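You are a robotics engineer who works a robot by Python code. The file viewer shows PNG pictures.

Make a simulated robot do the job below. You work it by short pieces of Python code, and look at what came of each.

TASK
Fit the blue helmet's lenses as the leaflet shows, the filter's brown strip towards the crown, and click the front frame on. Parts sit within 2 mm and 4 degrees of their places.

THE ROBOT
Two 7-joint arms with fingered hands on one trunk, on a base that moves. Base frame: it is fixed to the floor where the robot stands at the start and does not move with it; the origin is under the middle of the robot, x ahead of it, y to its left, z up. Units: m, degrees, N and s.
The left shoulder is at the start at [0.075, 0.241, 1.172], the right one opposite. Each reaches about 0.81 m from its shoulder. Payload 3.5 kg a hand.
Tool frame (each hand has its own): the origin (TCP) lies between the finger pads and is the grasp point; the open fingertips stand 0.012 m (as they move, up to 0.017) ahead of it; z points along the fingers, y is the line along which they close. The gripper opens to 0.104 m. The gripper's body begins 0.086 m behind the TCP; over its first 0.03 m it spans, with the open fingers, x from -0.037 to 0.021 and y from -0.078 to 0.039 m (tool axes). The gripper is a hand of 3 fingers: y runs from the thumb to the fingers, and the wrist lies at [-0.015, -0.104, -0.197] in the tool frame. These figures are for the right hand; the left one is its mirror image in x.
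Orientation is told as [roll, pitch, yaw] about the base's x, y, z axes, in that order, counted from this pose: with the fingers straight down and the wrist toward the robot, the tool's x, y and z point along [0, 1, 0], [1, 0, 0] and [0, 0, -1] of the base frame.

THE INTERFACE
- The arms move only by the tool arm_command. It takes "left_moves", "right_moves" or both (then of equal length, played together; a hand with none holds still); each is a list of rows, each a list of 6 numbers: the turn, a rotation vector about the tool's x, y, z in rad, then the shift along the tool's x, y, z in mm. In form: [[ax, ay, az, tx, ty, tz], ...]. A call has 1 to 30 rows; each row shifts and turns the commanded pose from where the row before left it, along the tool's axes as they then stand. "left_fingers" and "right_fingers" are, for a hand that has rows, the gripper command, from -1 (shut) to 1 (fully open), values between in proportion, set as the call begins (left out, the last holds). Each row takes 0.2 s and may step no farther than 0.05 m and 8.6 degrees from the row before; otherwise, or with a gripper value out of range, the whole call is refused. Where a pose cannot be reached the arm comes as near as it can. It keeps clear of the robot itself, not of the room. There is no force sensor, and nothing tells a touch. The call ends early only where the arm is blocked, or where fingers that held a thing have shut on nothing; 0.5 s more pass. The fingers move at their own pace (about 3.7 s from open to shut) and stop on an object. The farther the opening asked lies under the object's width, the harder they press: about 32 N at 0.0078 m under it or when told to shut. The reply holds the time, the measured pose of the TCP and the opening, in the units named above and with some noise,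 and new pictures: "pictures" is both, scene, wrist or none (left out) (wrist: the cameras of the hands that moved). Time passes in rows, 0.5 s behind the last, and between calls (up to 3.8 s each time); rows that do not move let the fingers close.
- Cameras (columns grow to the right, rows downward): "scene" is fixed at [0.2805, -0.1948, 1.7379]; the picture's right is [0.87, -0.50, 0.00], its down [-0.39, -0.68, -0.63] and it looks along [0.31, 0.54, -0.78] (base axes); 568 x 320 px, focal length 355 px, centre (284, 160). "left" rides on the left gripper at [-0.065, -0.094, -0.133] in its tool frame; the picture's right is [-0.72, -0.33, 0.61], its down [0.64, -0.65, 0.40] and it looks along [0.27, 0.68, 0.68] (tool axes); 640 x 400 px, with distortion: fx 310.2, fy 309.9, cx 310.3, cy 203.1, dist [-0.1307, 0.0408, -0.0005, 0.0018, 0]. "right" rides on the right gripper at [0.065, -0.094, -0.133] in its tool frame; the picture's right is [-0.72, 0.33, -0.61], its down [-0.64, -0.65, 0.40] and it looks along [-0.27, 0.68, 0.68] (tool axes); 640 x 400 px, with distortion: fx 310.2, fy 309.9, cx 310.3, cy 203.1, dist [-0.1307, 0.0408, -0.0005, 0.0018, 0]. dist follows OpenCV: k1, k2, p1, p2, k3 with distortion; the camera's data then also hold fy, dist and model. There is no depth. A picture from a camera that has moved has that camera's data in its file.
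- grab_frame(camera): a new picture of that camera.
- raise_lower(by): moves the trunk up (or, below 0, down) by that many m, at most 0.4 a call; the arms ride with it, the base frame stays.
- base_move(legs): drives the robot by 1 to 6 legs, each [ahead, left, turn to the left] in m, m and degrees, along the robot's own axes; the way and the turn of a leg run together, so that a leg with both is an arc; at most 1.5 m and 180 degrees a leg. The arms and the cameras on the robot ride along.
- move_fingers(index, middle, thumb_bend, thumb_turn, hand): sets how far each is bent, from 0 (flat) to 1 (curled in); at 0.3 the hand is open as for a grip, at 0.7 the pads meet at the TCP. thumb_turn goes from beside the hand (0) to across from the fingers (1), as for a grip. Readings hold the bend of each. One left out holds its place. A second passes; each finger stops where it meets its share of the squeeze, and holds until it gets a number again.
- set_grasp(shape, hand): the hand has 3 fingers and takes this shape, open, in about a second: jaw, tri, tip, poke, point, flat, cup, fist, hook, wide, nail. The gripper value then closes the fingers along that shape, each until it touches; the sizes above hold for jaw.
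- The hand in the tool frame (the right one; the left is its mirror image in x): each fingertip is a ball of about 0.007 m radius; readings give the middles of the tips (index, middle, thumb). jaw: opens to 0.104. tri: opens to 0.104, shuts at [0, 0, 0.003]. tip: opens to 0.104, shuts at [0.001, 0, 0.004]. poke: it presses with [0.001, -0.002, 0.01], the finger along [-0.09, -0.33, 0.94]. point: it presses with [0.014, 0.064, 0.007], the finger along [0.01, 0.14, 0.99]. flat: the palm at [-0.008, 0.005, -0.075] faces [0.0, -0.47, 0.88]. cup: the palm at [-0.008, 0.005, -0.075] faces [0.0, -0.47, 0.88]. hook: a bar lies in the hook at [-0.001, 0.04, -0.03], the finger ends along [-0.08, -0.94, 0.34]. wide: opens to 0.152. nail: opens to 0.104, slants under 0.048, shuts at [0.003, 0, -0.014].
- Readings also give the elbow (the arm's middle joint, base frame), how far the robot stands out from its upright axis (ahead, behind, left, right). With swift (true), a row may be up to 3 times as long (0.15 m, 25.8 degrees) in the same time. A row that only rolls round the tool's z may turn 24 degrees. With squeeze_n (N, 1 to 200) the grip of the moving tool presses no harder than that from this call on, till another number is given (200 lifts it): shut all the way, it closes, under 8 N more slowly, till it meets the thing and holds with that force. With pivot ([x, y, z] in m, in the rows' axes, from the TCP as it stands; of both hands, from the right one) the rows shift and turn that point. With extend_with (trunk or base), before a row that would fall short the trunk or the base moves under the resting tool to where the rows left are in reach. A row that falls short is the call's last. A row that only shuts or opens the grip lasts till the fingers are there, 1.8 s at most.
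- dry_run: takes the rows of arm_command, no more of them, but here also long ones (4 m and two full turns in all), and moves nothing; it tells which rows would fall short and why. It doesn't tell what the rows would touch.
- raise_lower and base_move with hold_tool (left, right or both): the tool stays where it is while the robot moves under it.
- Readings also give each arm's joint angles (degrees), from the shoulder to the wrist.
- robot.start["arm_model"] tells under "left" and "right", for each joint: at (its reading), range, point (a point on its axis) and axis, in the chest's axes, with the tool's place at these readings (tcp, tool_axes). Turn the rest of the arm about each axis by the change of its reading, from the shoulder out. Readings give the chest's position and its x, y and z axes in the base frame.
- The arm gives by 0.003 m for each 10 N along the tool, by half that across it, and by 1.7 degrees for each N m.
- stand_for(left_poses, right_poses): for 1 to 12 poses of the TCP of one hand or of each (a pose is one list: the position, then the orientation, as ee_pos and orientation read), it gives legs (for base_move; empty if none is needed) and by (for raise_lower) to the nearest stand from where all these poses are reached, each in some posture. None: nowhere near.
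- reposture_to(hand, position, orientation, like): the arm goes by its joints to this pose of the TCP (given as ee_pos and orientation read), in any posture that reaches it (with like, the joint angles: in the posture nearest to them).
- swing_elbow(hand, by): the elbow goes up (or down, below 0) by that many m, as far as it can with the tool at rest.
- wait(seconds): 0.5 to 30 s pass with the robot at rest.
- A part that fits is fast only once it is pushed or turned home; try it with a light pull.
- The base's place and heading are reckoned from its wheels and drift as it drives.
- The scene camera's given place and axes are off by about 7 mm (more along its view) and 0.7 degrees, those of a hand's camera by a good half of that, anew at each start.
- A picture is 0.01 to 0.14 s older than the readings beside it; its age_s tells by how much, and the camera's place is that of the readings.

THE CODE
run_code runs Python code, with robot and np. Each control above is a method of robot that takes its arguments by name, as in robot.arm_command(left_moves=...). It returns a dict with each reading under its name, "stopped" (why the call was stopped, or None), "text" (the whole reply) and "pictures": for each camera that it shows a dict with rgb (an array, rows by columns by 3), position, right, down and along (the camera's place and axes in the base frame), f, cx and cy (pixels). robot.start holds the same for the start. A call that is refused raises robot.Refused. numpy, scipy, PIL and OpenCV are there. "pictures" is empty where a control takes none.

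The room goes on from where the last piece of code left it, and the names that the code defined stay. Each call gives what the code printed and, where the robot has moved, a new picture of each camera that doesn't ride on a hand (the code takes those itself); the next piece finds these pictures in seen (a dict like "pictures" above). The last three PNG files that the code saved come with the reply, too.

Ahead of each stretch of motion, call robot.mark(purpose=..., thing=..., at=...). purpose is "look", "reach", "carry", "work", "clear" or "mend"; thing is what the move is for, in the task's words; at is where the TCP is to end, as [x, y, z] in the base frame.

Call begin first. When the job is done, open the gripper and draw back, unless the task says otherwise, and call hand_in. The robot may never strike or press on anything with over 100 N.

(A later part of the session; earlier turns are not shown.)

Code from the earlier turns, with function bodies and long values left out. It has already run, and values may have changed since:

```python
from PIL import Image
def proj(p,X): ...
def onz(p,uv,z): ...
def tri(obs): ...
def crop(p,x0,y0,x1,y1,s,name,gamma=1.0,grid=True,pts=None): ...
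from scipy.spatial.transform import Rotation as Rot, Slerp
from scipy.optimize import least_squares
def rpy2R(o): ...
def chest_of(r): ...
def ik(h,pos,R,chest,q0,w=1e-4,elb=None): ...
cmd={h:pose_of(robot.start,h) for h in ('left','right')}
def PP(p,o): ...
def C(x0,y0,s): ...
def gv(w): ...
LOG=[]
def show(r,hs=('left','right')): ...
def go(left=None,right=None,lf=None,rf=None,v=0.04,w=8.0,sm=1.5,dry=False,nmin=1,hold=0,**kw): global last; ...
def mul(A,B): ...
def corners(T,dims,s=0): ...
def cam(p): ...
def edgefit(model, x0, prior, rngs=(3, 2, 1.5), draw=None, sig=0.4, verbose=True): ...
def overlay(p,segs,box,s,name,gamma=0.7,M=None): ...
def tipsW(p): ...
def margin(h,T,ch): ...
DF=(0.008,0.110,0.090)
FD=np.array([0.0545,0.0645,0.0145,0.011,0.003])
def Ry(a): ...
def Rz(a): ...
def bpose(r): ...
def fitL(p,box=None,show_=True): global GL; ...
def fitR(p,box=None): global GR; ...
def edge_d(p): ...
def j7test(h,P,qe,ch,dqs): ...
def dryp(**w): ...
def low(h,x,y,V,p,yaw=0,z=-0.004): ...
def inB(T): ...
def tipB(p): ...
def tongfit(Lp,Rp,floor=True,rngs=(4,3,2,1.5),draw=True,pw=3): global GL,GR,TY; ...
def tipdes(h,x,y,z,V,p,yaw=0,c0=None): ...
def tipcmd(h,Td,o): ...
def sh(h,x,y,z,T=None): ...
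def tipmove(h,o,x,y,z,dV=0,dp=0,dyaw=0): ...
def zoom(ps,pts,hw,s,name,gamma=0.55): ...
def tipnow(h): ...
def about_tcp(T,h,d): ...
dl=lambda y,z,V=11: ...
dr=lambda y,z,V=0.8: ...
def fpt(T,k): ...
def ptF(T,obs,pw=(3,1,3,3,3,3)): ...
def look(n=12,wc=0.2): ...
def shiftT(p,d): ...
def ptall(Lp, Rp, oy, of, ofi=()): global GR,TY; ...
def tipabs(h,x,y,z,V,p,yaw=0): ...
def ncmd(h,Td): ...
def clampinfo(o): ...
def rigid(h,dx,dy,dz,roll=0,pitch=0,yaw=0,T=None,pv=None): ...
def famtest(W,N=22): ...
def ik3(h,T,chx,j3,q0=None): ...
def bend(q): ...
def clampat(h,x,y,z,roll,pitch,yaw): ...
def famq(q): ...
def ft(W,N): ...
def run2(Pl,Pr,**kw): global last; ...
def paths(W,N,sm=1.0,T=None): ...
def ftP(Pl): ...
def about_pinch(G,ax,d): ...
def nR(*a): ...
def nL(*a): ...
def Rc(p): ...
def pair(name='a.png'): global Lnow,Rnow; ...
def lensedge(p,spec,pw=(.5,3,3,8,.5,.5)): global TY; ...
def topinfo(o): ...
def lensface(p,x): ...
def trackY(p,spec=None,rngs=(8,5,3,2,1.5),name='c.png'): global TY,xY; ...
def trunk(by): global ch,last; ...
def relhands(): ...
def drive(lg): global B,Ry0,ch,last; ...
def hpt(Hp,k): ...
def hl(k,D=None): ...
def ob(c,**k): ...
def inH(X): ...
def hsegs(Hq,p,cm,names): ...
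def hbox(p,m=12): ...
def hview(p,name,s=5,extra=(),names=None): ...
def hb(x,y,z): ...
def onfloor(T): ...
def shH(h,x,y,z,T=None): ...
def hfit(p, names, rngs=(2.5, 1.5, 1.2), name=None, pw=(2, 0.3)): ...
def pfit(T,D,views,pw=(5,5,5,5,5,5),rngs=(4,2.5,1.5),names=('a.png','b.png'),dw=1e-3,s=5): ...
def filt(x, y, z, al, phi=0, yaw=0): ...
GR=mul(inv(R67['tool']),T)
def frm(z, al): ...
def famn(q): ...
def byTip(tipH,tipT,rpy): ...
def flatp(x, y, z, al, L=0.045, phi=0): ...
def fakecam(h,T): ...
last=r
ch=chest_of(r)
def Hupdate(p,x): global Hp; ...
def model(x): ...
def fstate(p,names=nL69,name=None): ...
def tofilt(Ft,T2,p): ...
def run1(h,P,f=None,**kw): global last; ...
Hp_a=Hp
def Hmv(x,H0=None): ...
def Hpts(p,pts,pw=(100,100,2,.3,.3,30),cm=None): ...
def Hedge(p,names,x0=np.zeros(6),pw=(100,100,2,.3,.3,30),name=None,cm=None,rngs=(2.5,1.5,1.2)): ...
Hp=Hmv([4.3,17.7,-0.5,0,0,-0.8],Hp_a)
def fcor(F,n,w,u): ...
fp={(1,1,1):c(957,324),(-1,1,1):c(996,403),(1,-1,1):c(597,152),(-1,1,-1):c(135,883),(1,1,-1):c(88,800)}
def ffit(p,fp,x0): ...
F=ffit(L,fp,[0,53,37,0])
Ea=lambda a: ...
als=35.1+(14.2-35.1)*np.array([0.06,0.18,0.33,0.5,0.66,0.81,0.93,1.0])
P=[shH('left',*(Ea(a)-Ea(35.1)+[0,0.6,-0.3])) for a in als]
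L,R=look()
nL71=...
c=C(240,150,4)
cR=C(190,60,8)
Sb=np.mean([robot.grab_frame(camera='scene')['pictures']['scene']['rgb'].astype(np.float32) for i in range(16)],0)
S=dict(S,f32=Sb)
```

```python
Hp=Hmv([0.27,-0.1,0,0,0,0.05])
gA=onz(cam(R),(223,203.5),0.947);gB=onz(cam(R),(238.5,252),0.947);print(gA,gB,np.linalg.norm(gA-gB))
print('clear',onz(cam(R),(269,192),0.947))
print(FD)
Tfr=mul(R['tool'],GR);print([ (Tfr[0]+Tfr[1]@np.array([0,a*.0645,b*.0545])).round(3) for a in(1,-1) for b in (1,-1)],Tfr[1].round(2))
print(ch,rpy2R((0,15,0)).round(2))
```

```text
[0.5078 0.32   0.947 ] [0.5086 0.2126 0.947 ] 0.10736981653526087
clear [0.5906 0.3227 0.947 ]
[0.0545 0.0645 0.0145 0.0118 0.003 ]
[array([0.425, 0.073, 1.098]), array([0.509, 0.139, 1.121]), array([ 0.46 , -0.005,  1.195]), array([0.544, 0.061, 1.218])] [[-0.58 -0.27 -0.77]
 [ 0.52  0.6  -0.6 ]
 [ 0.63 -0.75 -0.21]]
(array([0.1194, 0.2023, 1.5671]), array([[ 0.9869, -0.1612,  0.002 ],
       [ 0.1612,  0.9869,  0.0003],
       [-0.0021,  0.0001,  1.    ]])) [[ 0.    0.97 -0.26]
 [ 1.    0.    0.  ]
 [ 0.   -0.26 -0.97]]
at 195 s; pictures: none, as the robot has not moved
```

```python
print([k for k in last if 'left' in k])
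qn=np.array([25.1,0.1,-30.7,45.3,-38.9,-74.3,132.4])
Ts={'up':(cmd['left'][0]+[0,0,.05],cmd['left'][1]),'mid':PP((0.53,0.40,1.09),(-10,-5,50)),'preG':PP((0.508,0.266,1.0),(0,0,0.5)),'G':PP((0.508,0.266,0.94),(0,0,0.5)),'C':PP((0.59,0.267,0.937),(0,0,0.5)),'Cup':PP((0.59,0.267,1.1),(0,-5,3)),'place':PP((0.595,0.55,1.07),(0,-15,7.6)),'end':PP((0.535,0.54,1.0),(0,-15,7.6)),'frame':PP((0.576,0.545,0.985),(0,0,7.6))}
for dz in (0,-0.06,-0.12):
    q=qn.copy();print(dz)
    for k,T in Ts.items():
        chx=(ch[0]+[0,0,dz],ch[1]);q,e=ik('left',T[0],T[1],chx,q);print('  ',k,q.round().astype(int).tolist(),round(e,4),margin('left',T,chx).round(3))
go(left=[Ts['up'],Ts['mid'],PP((0.508,0.266,1.08),(0,0,0.5))],dry=True)
```

```text
['left_ee_pos', 'left_orientation', 'left_grip_width', 'left_shape', 'left_bend', 'left_fingertips', 'left_joint angles', 'left_elbow', "left joints allow a turn about the tool's z of", 'trunk travel left (down, up)']
0
   up [22, 3, -29, 63, -37, -84, 124] 0.0 0.057
   mid [14, 12, -47, 92, -23, -83, 91] 0.0 0.139
   preG [22, 6, -65, 71, -11, -55, 63] 0.0 0.077
   G [22, -1, -66, 50, -17, -41, 71] 0.0 0.032
   C [36, -17, -58, 11, -20, -20, 71] 0.0884 -0.019
   Cup [29, 3, -57, 76, -8, -63, 55] 0.0001 0.091
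   place [23, 35, -48, 78, -1, -32, 57] 0.0 0.094
   end [10, 29, -39, 73, -19, -23, 63] 0.0001 0.082
   frame [29, 25, -52, 54, 20, -29, 37] 0.0001 0.039
-0.06
   up [20, 5, -29, 78, -36, -93, 115] 0.0 0.095
   mid [16, 12, -45, 103, -21, -92, 85] 0.0 0.176
   preG [22, 9, -63, 86, -7, -66, 58] 0.0 0.119
   G [21, 6, -64, 71, -12, -55, 62] 0.0 0.077
   C [33, -5, -61, 44, -5, -42, 58] 0.0001 0.022
   Cup [33, 5, -58, 87, -3, -74, 54] 0.0 0.122
   place [25, 41, -47, 90, 6, -42, 54] 0.0 0.133
   end [11, 38, -43, 89, -9, -35, 61] 0.0 0.128
   frame [28, 33, -50, 72, 21, -41, 39] 0.0001 0.079
-0.12
   up [22, 6, -28, 89, -35, -102, 107] 0.0001 0.127
   mid [19, 12, -43, 111, -20, -102, 79] 0.0 0.208
   preG [23, 10, -60, 98, -4, -77, 53] 0.0 0.157
   G [21, 9, -61, 86, -8, -66, 57] 0.0 0.119
   C [32, 1, -59, 64, -2, -56, 52] 0.0 0.06
   Cup [36, 5, -54, 95, 0, -84, 50] 0.0 0.148
   place [24, 43, -40, 100, 13, -51, 46] 0.0001 0.166
   end [9, 42, -38, 102, -1, -44, 54] 0.0 0.172
   frame [27, 36, -42, 85, 23, -53, 36] 0.0001 0.116
15 rows; DRY: every row is in reach
left fingertips at the last pose, as now bent (base frame): [[0.567, 0.261, 1.077], [0.568, 0.278, 1.076], [0.449, 0.266, 1.079]]
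at 195 s; pictures: scene
```

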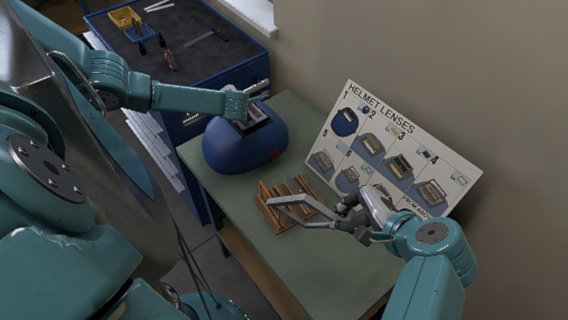

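```python
def trunk(by):
    global last,ch
    r=robot.raise_lower(by=by);last=r;ch=chest_of(r)
    for h in cmd: cmd[h]=(cmd[h][0]+[0,0,by],cmd[h][1])
    LOG.append((r,dict(cmd)));show(r);print('chest',r['chest position'],r['trunk travel left (down, up)'],r['left_elbow'],r['right_elbow']);return r
L72,R72=L,R
robot.mark(purpose='reach',thing='gasket',at=[0.508,0.266,0.985])
go(left=[Ts['up']+(0.025,),PP((0.53,0.42,1.085),(-10,-5,50)),PP((0.508,0.266,1.085),(0,0,0.5))],lf=gv(0.036))
L73,R73=look()
trunk(-0.10)
L,R=look();L74,R74=L,R
Image.fromarray(L73['rgb']).resize((1280,800),Image.BICUBIC).save('a.png')
crop(L,240,120,600,400,4,'b.png',0.7)
Image.fromarray(R['rgb']).resize((1280,800),Image.BICUBIC).save('c.png')
```

```text
16 rows t 198.6 stopped None
  left [0.5096 0.266  1.0862] [0.2, 0.2, 0.4] err mm [1.6 0.  1.2] deg [ 0.2  0.2 -0.1] w 0.0364 q [22.3, 9.9, -61.4, 91.4, -5.8, -71.4, 55.7] 
    tips [[-0.006, 0.0245, 0.004], [0.0112, 0.025, 0.0043], [0.0001, -0.0263, 0.0024]] bend [0.57, 0.56, 0.56, 1.0]
t 200.4 stopped None
  left [0.5081 0.2665 0.9854] [0.1, 0.0, 0.6] err mm [0.1 0.5 0.4] deg [0.1 0.  0.1] w 0.0364 q [7.8, -1.5, -40.7, 92.3, -16.8, -67.7, 34.9] 
    tips [[-0.006, 0.0245, 0.004], [0.0112, 0.025, 0.0043], [0.0001, -0.0263, 0.0024]] bend [0.57, 0.56, 0.56, 1.0]
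  right [0.5188 0.0191 1.0824] [36.0, 0.0, 48.0] err mm [-1.2 -0.9  2.4] deg [-0. -0. -0.] w 0.0002 q [12.1, 48.2, -20.6, 91.3, 96.3, -66.9, -23.2] 
    tips [[0.007, 0.0048, 0.0024], [-0.012, 0.0051, 0.0026], [-0.0002, -0.0083, 0.0011]] bend [0.71, 0.71, 0.68, 1.0]
chest [0.1215, 0.2028, 1.466] [-0.56, 0.194] [0.1649, 0.4264, 1.17] [0.2833, -0.2356, 1.2666]
at 200 s; pictures: scene, a.png, b.png, c.png
```

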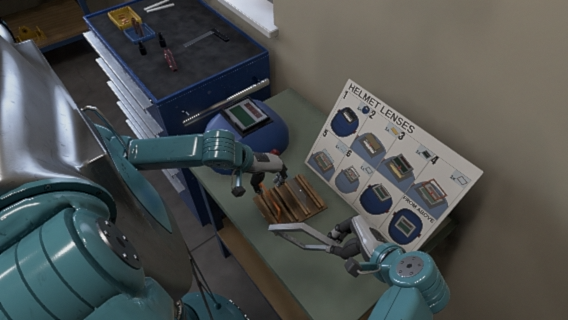

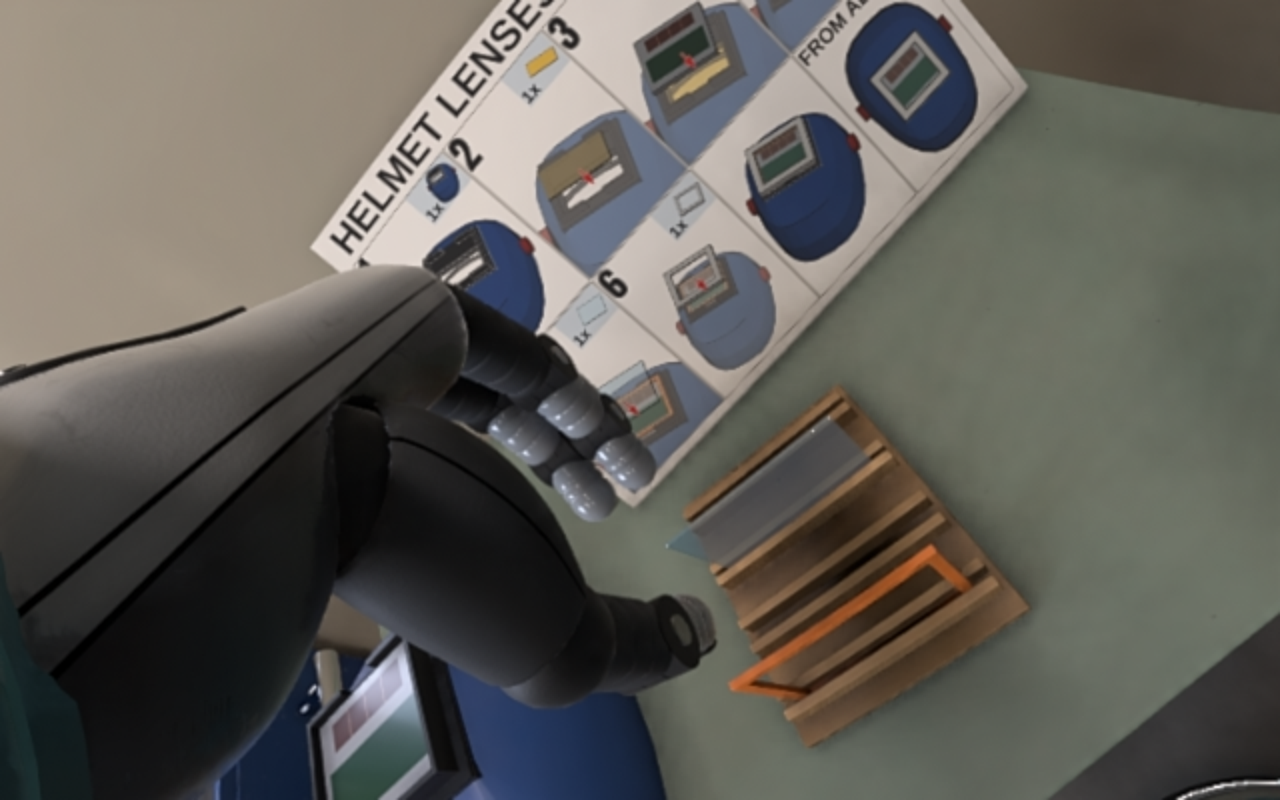

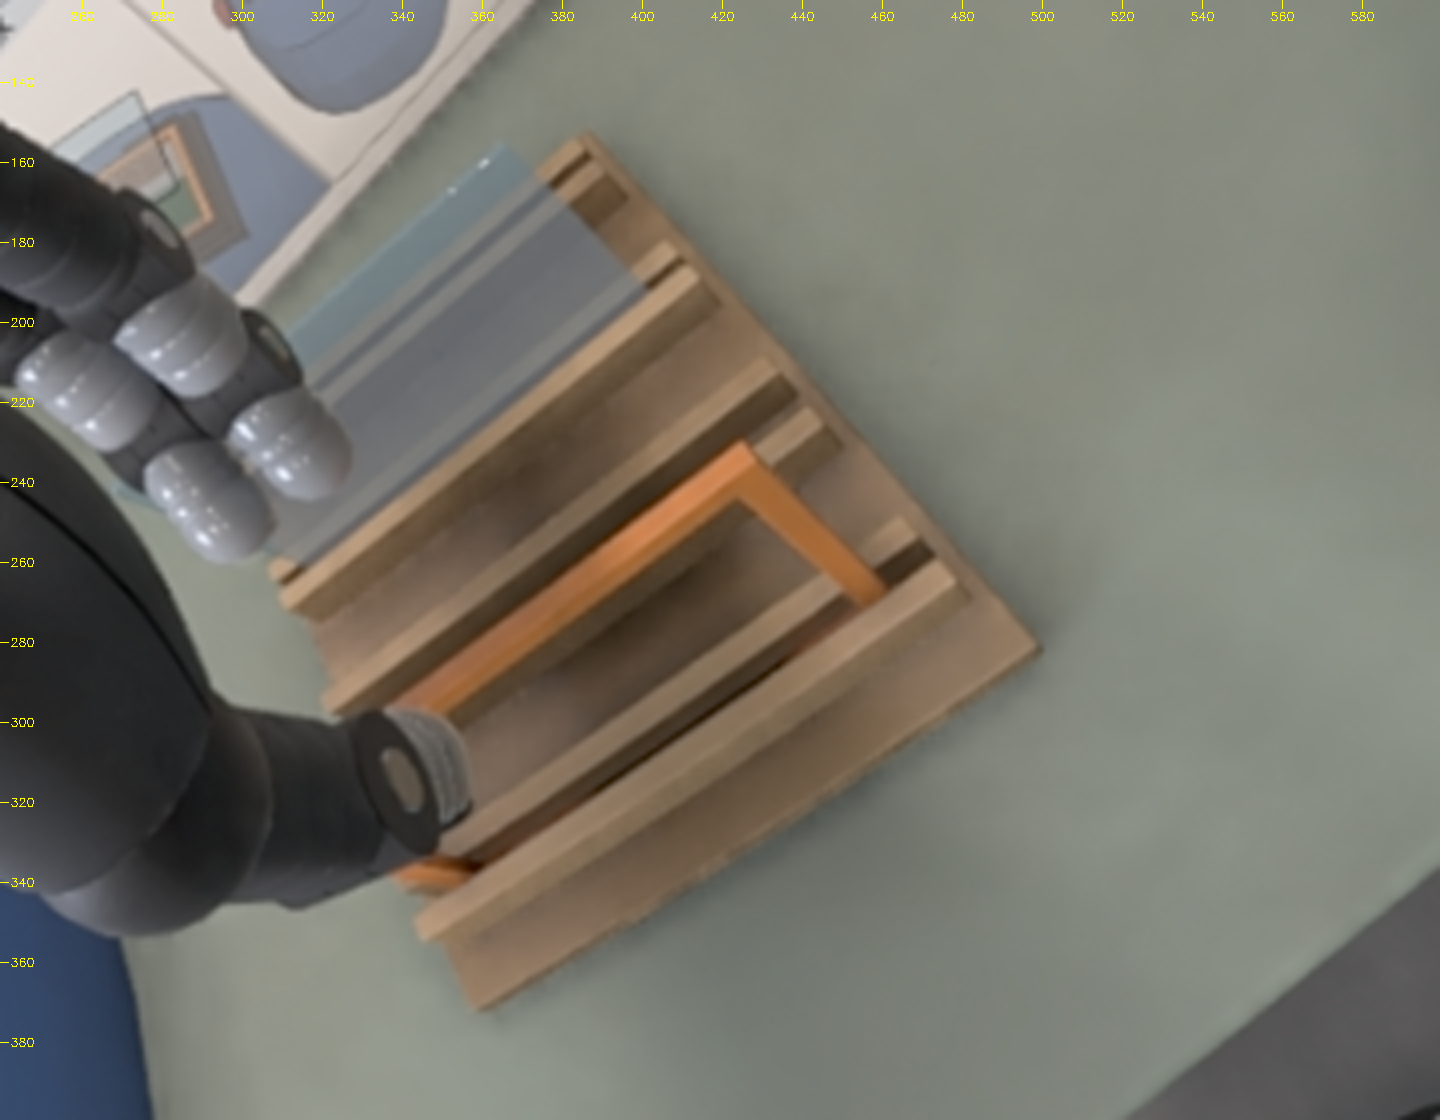

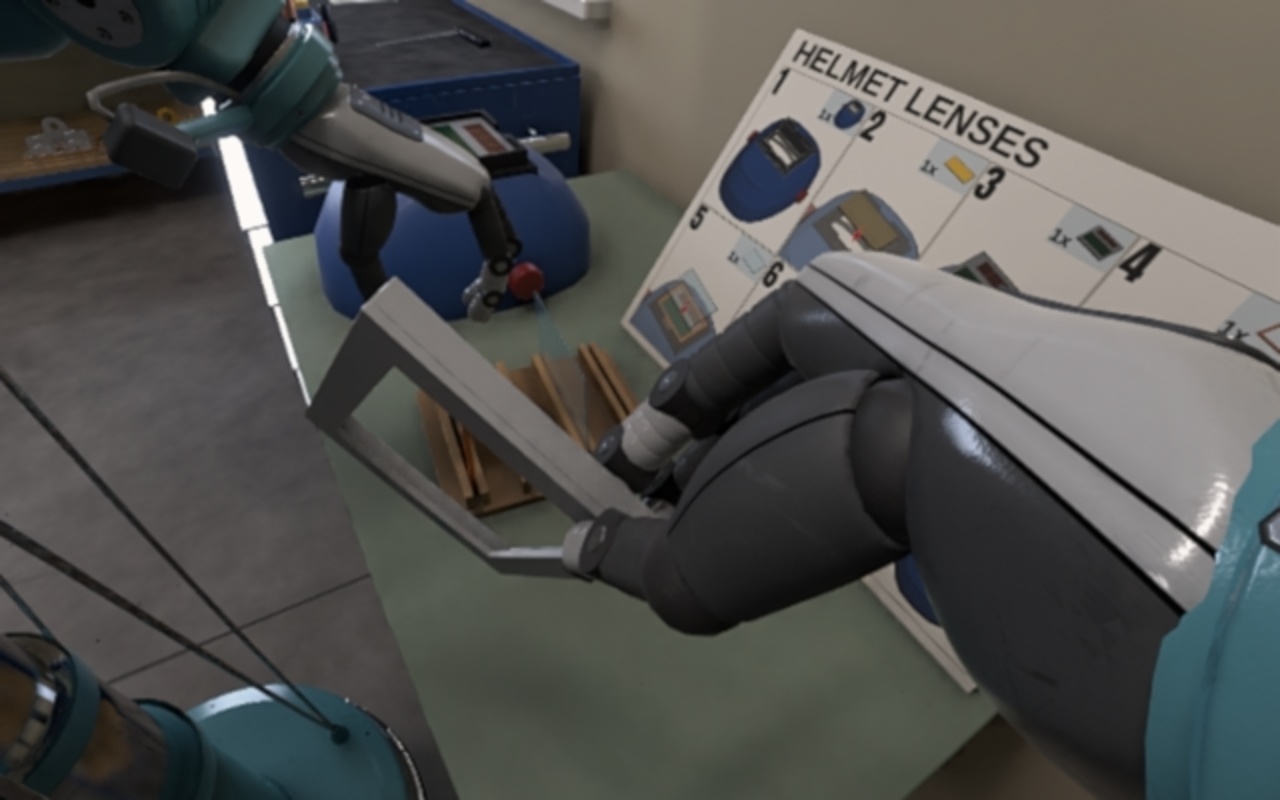

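```python
RB=np.array([[0,0,1],[0,-1,0],[1,0,0]],float).T
def lsegs(T,p,cm,ed): return [(str(i),p,cm,T[0]+T[1]@np.array(a)/1e3,T[0]+T[1]@np.array(b)/1e3) for i,(a,b) in enumerate(ed)]
def Tmv(T,x): return (T[0]+T[1]@np.array(x[:3])/1e3,T[1]@Rot.from_rotvec(x[3:6],degrees=True).as_matrix())
def lpts(T,obs,pw=(30,30,30,10,10,10)):
    def f(x):
        Q=Tmv(T,x);return np.r_[np.concatenate([proj(cam(p),Q[0]+Q[1]@np.array(a)/1e3)[0]-np.array(uv) for p,a,uv in obs])/0.6,x/np.array(pw)]
    s=least_squares(f,np.zeros(6));print('pts',s.x.round(2),'res',(s.fun[:-6]*.6).round(1));return Tmv(T,s.x)
def lfit(T,views,pw=(5,5,5,3,3,3),rngs=(2.5,1.5,1.2),pics=None,verbose=True):
    model=lambda x:sum([lsegs(Tmv(T,x),p,cam(p),ed) for p,ed in views],[])
    x,sd,M=edgefit(model,np.zeros(6),lambda x:x/np.array(pw),rngs,verbose=verbose);print('fit',x.round(2),'sd',sd.round(2))
    if pics:
        i=0
        for (p,ed),pc in zip(views,pics):
            if pc: overlay(p,model(x)[i:i+len(ed)],pc[0],pc[1],pc[2],gamma=0.7,M=M[i:i+len(ed)])
            i+=len(ed)
    return Tmv(T,x)
crop(L73,320,190,530,380,6,'a.png',0.7)
crop(L74,310,215,480,365,8,'b.png',0.7)
```

```text
at 200 s; pictures: a.png, b.png
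```

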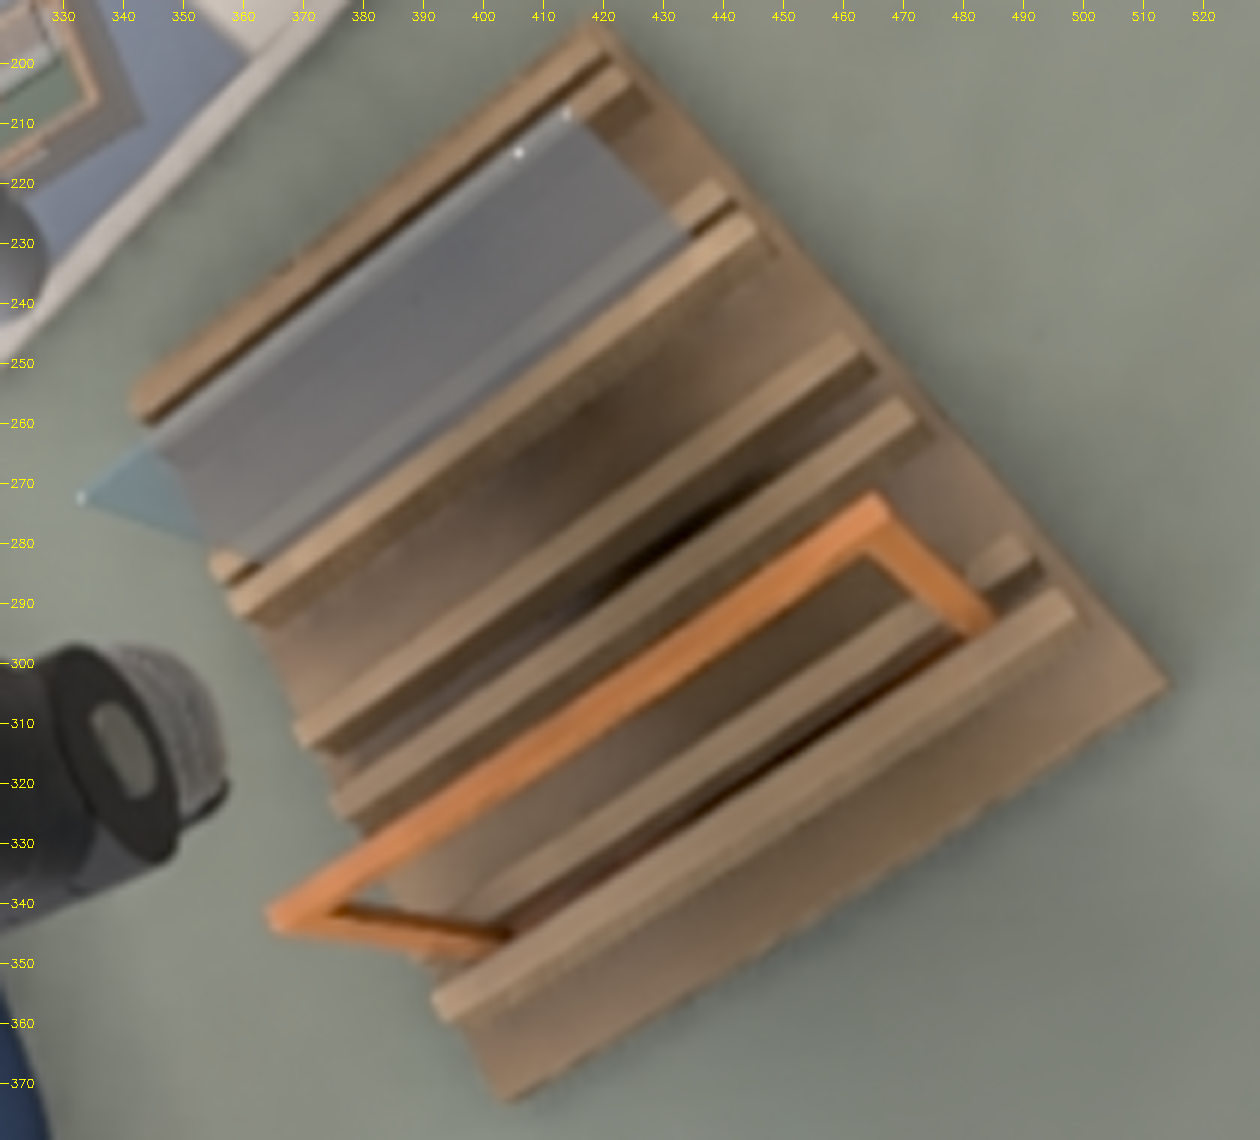

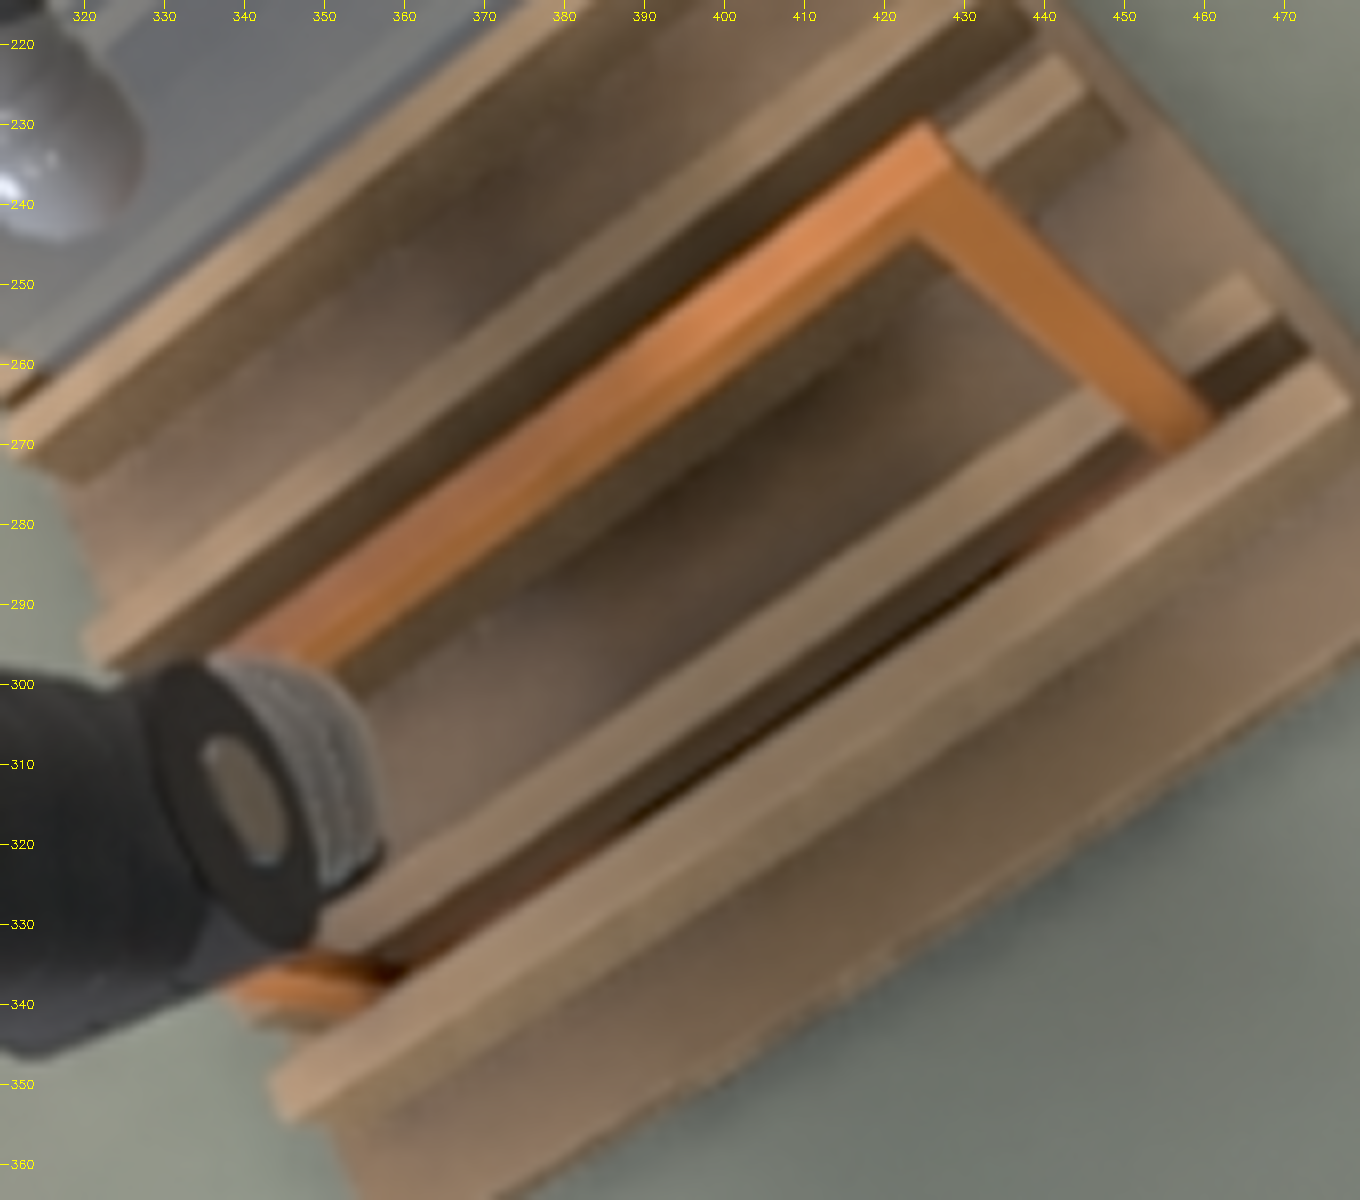

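```python
c3=C(320,190,6);c4=C(310,215,8);c44=C(240,120,4)
Tg=(np.array([0.502,0.266,0.902]),Rz(0.5)@Ry(98)@RB)
Tg=lpts(Tg,[(L73,(2,55,-45),c3(873,488)),(L73,(2,-55,-45),c3(262,910)),(L73,(-2,-55,-45),c3(272,932)),(L73,(-2,49,-39),c3(862,548)),(L74,(2,55,-45),c4(924,117)),(L74,(-2,49,-39),c4(913,234)),(R72,(0,-55,-45),(223,203.3)),(R72,(0,55,-45),(238.5,252.5))],pw=(30,30,30,1,3,3))
eg73=[((2,-50,-45),(2,50,-45)),((-2,-38,-39),(-2,44,-39)),((-2,-55,-35),(-2,-55,10)),((-2,49,-30),(-2,49,25)),((2,55,-35),(2,55,30))]
eg74=[((2,-18,-45),(2,52,-45)),((-2,-14,-39),(-2,46,-39)),((-2,49,-34),(-2,49,25)),((2,55,-25),(2,55,30))]
Tg=lfit(Tg,[(L73,eg73),(L74,eg74)],pics=[((320,190,530,380),6,'a.png'),((310,215,480,365),8,'b.png')])
DG=(0.004,0.110,0.090);DC=(0.002,0.110,0.090)
print(corners(Tg,DG).round(4),Rot.from_matrix(Tg[1]@RB.T@Ry(-90)).as_euler('xyz',degrees=True))
Tc=(np.array([0.587,0.266,0.902]),Rz(0.5)@Ry(93)@RB)
Tc=lpts(Tc,[(L73,(1,55,-45),c3(566,107)),(L73,(0,-55,-45),c3(77,498)),(L74,(1,55,-45),c44(503,143)),(R72,(0,-55,-45),(268.8,192))],pw=(30,30,30,1,3,3))
ec73=[((1,-53,-45),(1,-42,-45)),((-1,-55,-38),(-1,-55,15)),((1,55,-38),(1,55,25))]
ec74=[((1,5,-45),(1,52,-45)),((1,55,-40),(1,55,28))]
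Tc=lfit(Tc,[(L73,ec73),(L74,ec74)],pw=(2,2,2,.5,4,1),pics=[None,((260,140,430,280),7,'c.png')])
print(corners(Tc,DC).round(4),Rot.from_matrix(Tc[1]@RB.T@Ry(-90)).as_euler('xyz',degrees=True))
```

```text
pts [ 1.68 -2.11 -0.63  0.51  1.87 -0.37] res [-0.2 -0.1  0.6 -0.5  0.6 -0.2  0.8 -0.  -0.7  0.2  0.1  0.4 -0.4 -1.2  0.5 -0.6]
0:55/-0.20/0.09 1:42/-0.10/0.10 2:10/0.19/0.07 3:8/-0.17/0.09 4:10/-0.57/0.15 0:52/0.01/0.11 1:45/0.10/0.01 2:14/0.65/0.09 3:15/0.02/0.11
fit [ 4.23  0.1  -0.91 -0.15  6.21  0.4 ] sd [0.44 0.13 0.74 0.31 0.72 0.23]
[[0.5085 0.2134 0.8575]
 [0.5077 0.3234 0.8582]
 [0.5076 0.3228 0.9482]
 [0.5084 0.2128 0.9475]] [ 0.3794 -0.0876  0.4106]
pts [ 0.81 -2.37  0.88  0.11 -0.01  0.36] res [-0.   0.  -0.1 -0.2 -0.1  0.  -0.2  0.2]
0:4/-0.20/0.05 1:9/0.66/0.34 2:13/-0.20/0.06 0:29/0.10/0.19 1:24/0.11/0.12
fit [ 1.57  0.75  1.7  -0.27  2.39 -0.42] sd [0.89 0.17 1.12 0.31 1.29 0.44]
[[0.5893 0.2125 0.8545]
 [0.5882 0.3225 0.8541]
 [0.5892 0.3228 0.9441]
 [0.5902 0.2128 0.9445]] [-0.1734  0.6222  0.5551]
at 200 s; pictures: a.png, b.png, c.png
```

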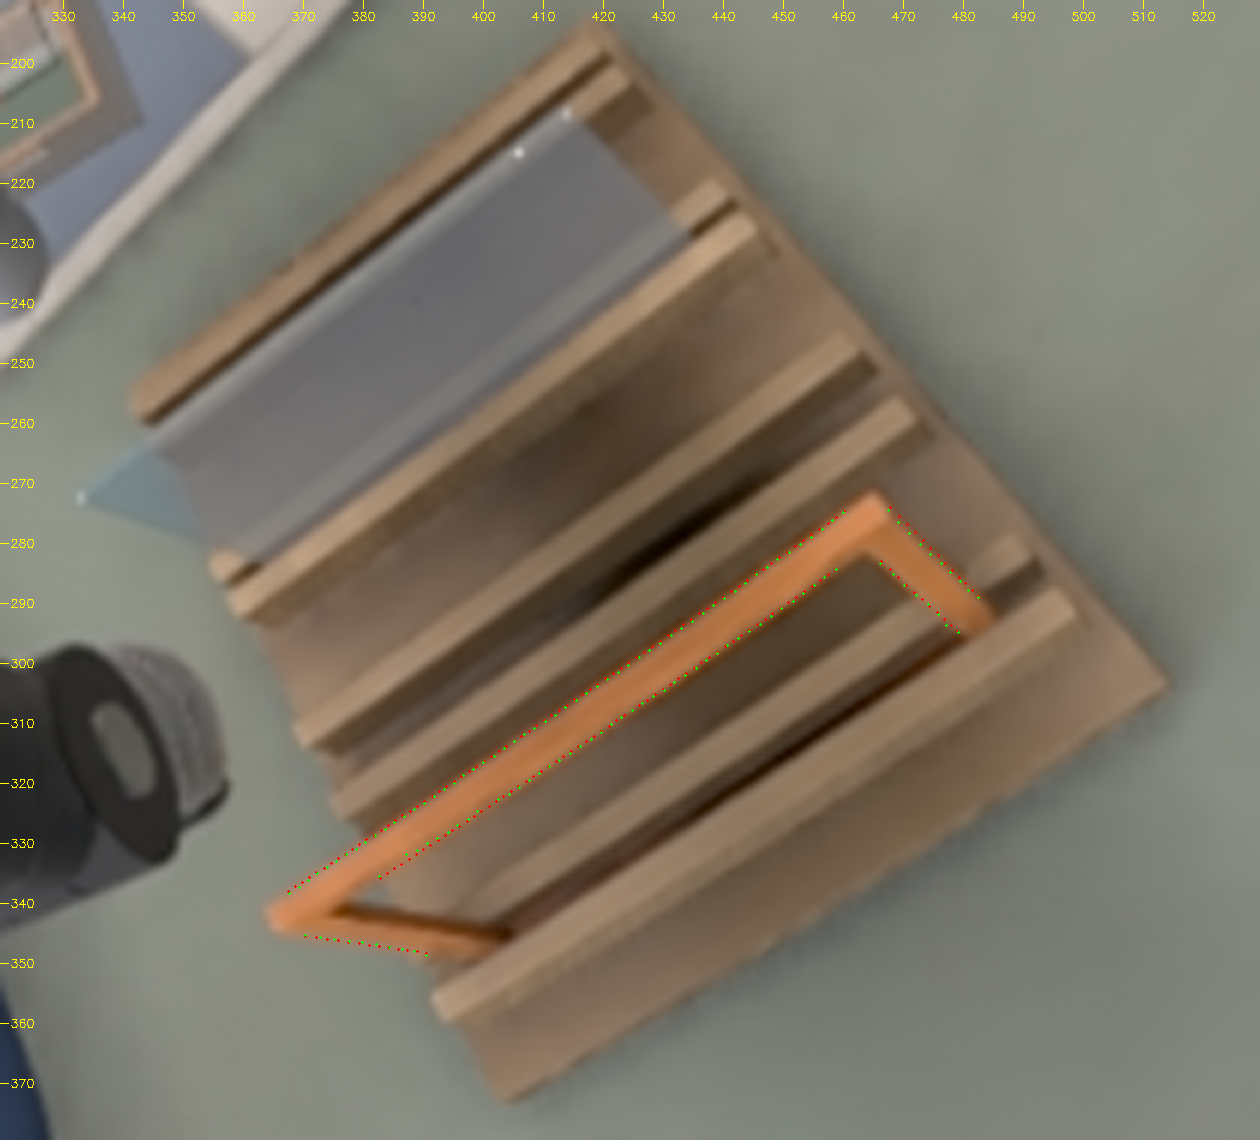

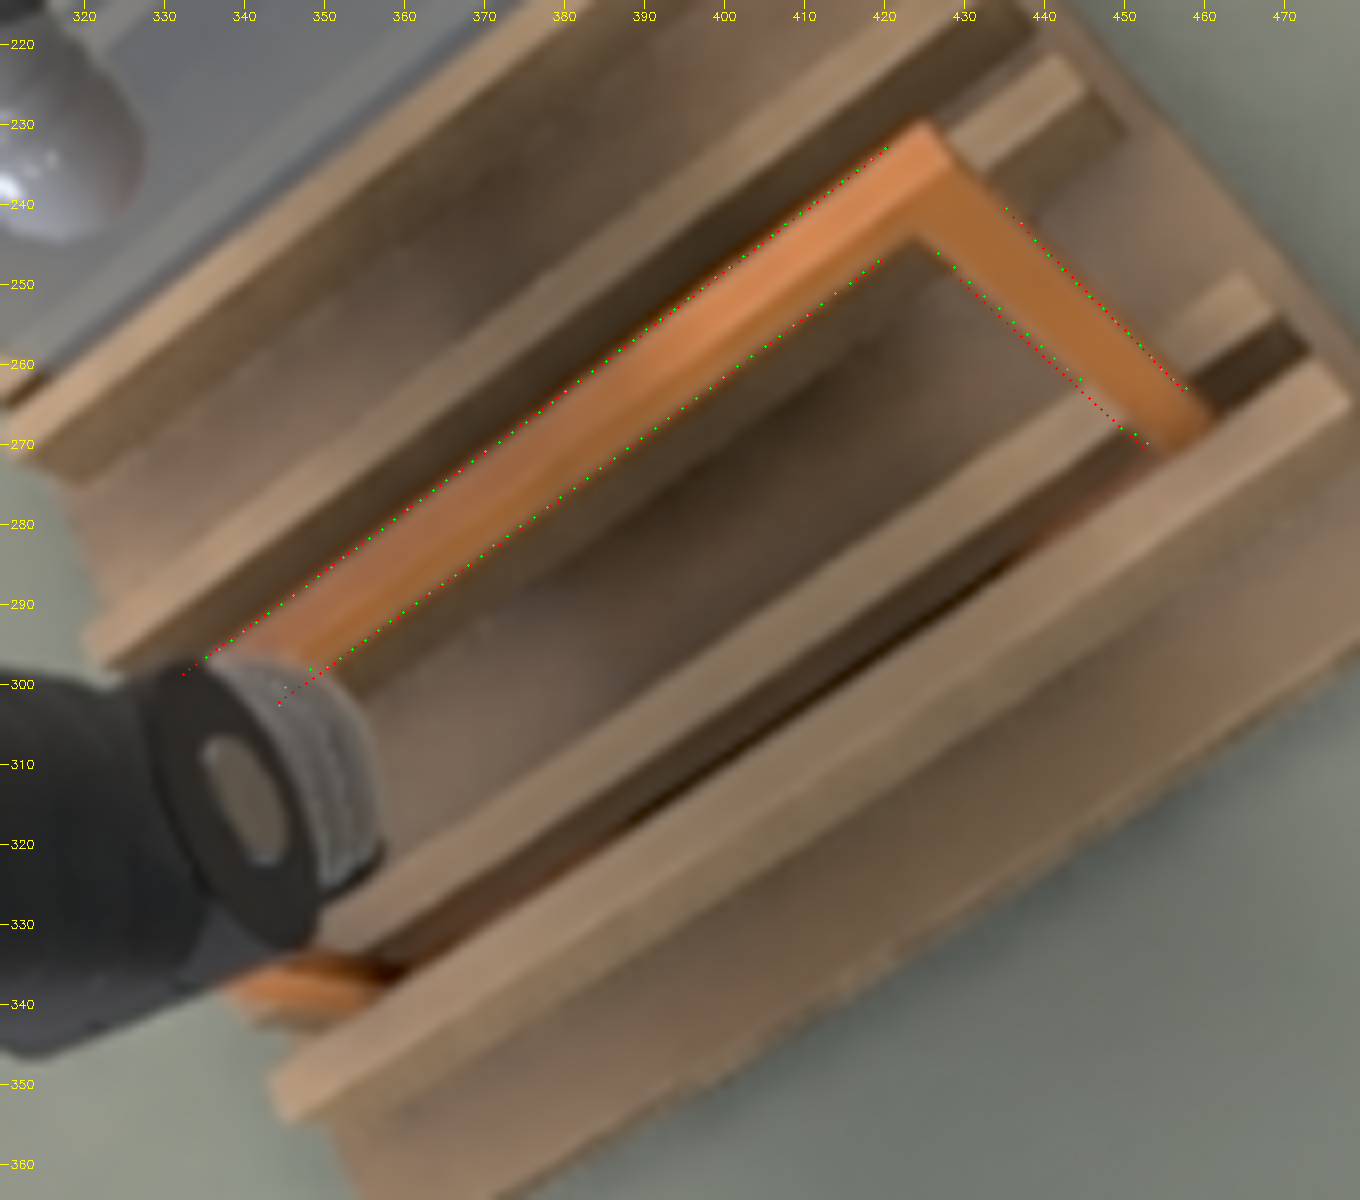

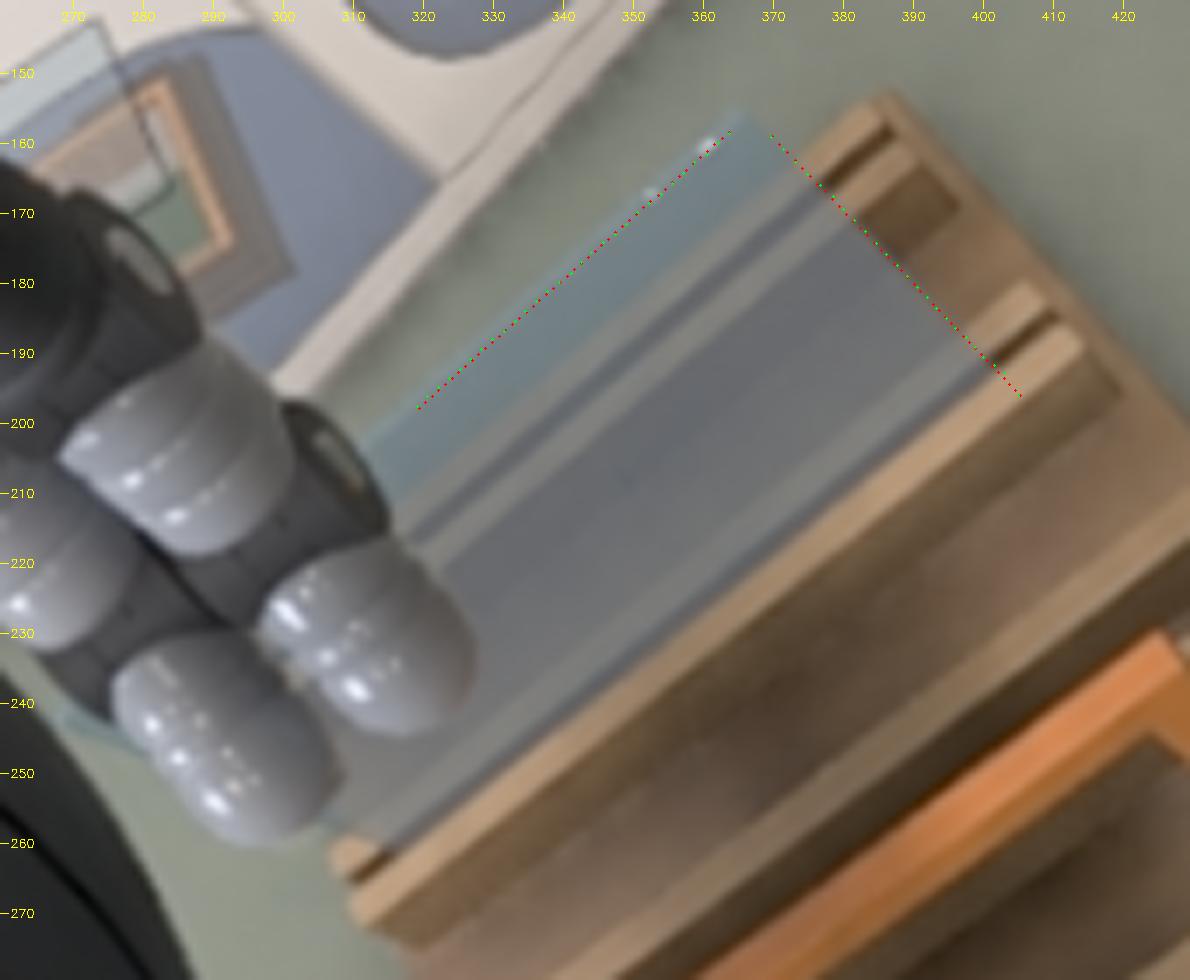

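```python
pk=PP((0.5082,0.2672,0.947),(0,0,0.4))
robot.mark(purpose='reach',thing='gasket',at=pk[0].tolist())
go(left=[pk],lf=gv(0.018),v=0.015)
L,R=look();L75,R75=L,R
eg75=[((2,18,-45),(2,52,-45)),((-2,14,-39),(-2,46,-39)),((-2,49,-34),(-2,49,25)),((2,55,-35),(2,55,30))]
Tg2=lfit(Tg,[(L73,eg73),(L74,eg74),(L75,eg75)],pics=[None,None,((270,170,460,350),6,'a.png')])
Tg3=lfit(Tg,[(L75,eg75)],pw=(1,1,1,.3,.5,.3))
for T_ in (Tg,Tg2,Tg3): print(corners(T_,DG)[2:].round(4).tolist(),'pads',((tipsW(L)-T_[0])@T_[1]*1e3).round(1).tolist())
crop(R,170,120,290,260,7,'b.png',0.6)
```

```text
5 rows t 201.9 stopped None
  left [0.5077 0.2674 0.9476] [0.2, 0.1, 0.6] err mm [-0.5  0.2  0.6] deg [0.2 0.1 0.2] w 0.0161 q [9.5, 0.0, -43.8, 83.9, -17.0, -60.8, 40.8] 
    tips [[-0.0064, 0.012, 0.0038], [0.0107, 0.0136, 0.0034], [-0.001, -0.0091, 0.0015]] bend [0.67, 0.66, 0.65, 1.0]
0:56/-0.11/0.10 1:41/-0.20/0.10 2:9/0.00/0.11 3:8/-0.35/0.19 4:10/-0.59/0.31 0:53/0.20/0.10 1:44/0.20/0.01 2:12/0.41/0.16 3:15/0.11/0.22 0:32/-0.19/0.01 2:18/0.21/0.11 3:25/-0.30/0.13
fit [ 0.66 -0.16  0.76  0.51  0.56 -0.35] sd [0.42 0.1  0.6  0.22 0.68 0.19]
0:32/-0.02/0.05 2:23/0.28/0.10 3:25/-0.59/0.10
fit [ 0.01  0.07  0.51  0.09  0.11 -0.11] sd [0.62 0.14 0.83 0.22 0.47 0.27]
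[[0.5076, 0.3228, 0.9482], [0.5084, 0.2128, 0.9475]] pads [[12.2, 6.6, -40.0], [13.7, -10.5, -40.3], [-8.9, 1.2, -42.4]]
[[0.5075, 0.3225, 0.9479], [0.5089, 0.2126, 0.9462]] pads [[11.9, 6.4, -40.7], [13.5, -10.7, -40.8], [-9.2, 0.9, -43.2]]
[[0.5074, 0.3226, 0.9478], [0.5084, 0.2127, 0.9469]] pads [[12.2, 6.4, -40.5], [13.8, -10.7, -40.8], [-8.9, 1.0, -42.9]]
at 202 s; pictures: scene, a.png, b.png
```

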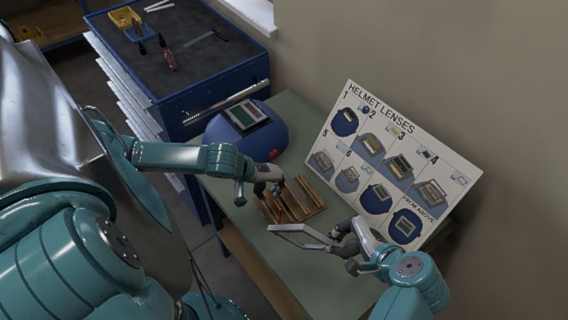

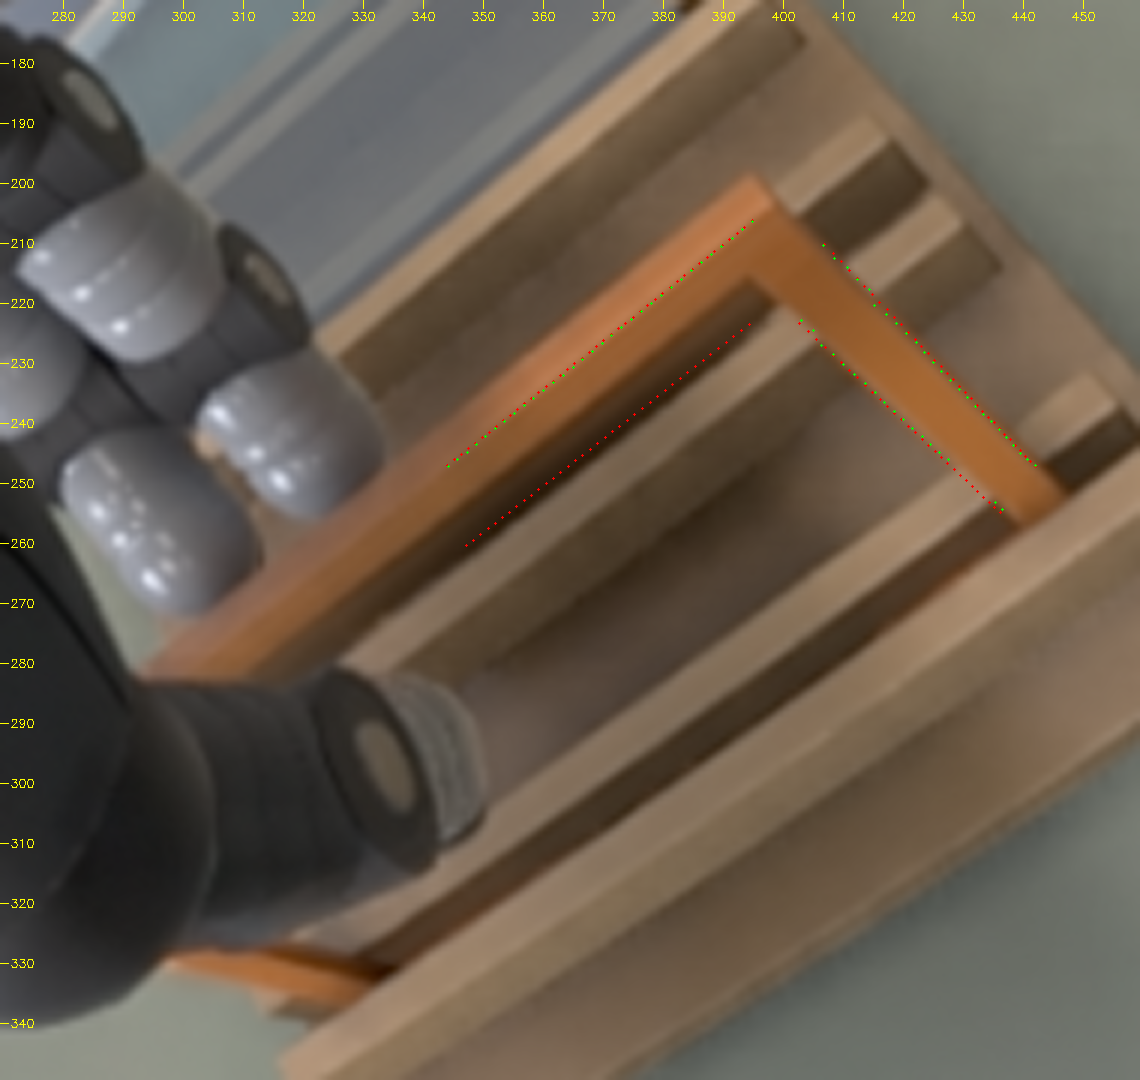

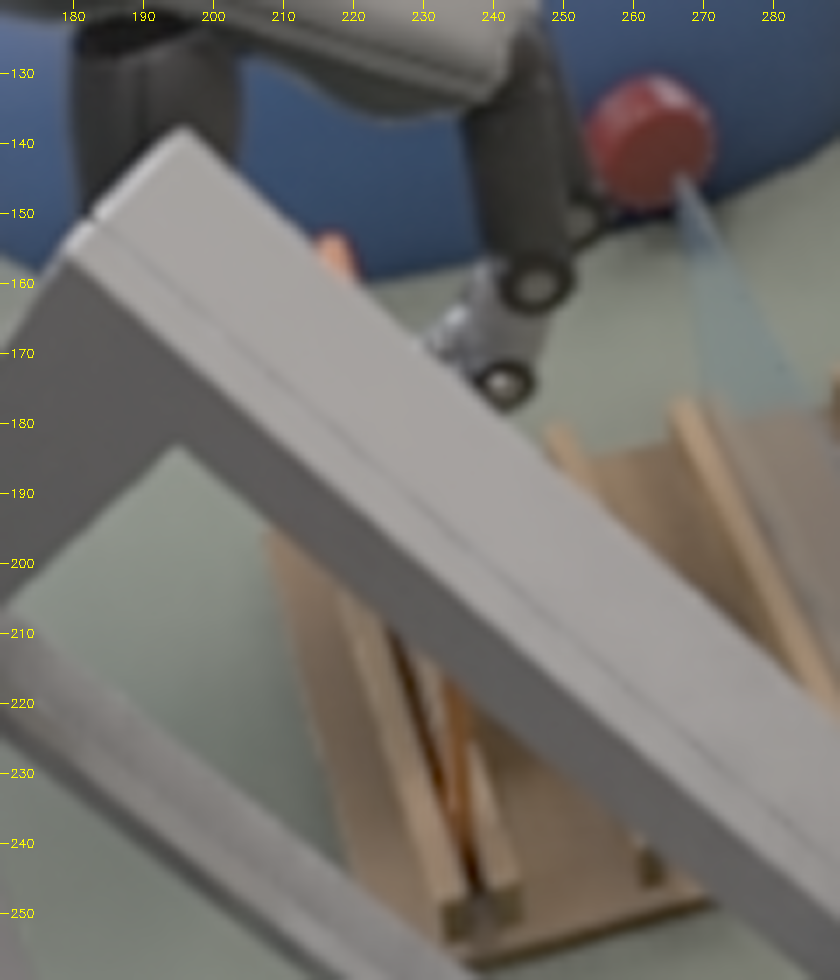

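```python
print('R75 pred',proj(cam(R75),corners(Tg,DG)[2]),'clear',proj(cam(R75),corners(Tc,DC)[2]))
print('R72 pred',proj(cam(R72),corners(Tg,DG)[2]),'clear',proj(cam(R72),corners(Tc,DC)[2]))
crop(R74,170,120,290,260,7,'b.png',0.6)
c5=C(270,170,6)
# fixed rack corners as a check of the camera motion
for nm,a,b,cc_ in (('railA',(903,397),(1058,52),(942,197)),('railB',(1014,532),(1243,270),(1088,372))):
    X,res=tri([(cam(L73),c3(*a)),(cam(L74),c4(*b))]);print(nm,X,'pred',proj(cam(L75),X),'seen',c5(*cc_));print(tri([(cam(L73),c3(*a)),(cam(L74),c4(*b)),(cam(L75),c5(*cc_))]))
print(tri([(cam(L73),c3(873,488)),(cam(L74),c4(924,117))]),tri([(cam(L73),c3(873,488)),(cam(L74),c4(924,117)),(cam(L75),c5(752,172))]))
print(L75['tips'],L75['tool'][0],L74['tool'][0],L73['tool'][0])
L,R=look()
crop(L,270,170,460,350,6,'a.png',0.6,pts=proj(cam(L),tipsW(L)))
```

```text
R75 pred [[213.9435 153.6872]] clear [[266.6393 146.3738]]
R72 pred [[222.4733 201.9238]] clear [[268.2373 193.3386]]
railA [0.5432 0.2019 0.88  ] pred [[426.0095 200.8246]] seen (426.5, 202.33333333333334)
(array([0.5449, 0.2021, 0.8757]), [array([-0.2, -0. ]), array([0.2, 0.5]), array([ 0. , -0.5])])
railB [0.5141 0.2019 0.8788] pred [[451.2072 230.327 ]] seen (450.83333333333337, 231.5)
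(array([0.5149, 0.2021, 0.8764]), [array([-0.1,  0. ]), array([-0.2,  0.5]), array([ 0.4, -0.5])])
(array([0.5111, 0.2126, 0.9464]), [array([ 0.2, -0.1]), array([-0.2,  0.2])]) (array([0.5076, 0.2122, 0.9553]), [array([0.6, 0.4]), array([-1.7, -1.2]), array([1.1, 0.8])])
[[-0.0064  0.012   0.0038]
 [ 0.0107  0.0136  0.0034]
 [-0.001  -0.0091  0.0015]] [0.5081 0.2676 0.9466] [0.5081 0.2669 0.9852] [0.5083 0.2661 1.0857]
at 202 s; pictures: b.png, a.png
```

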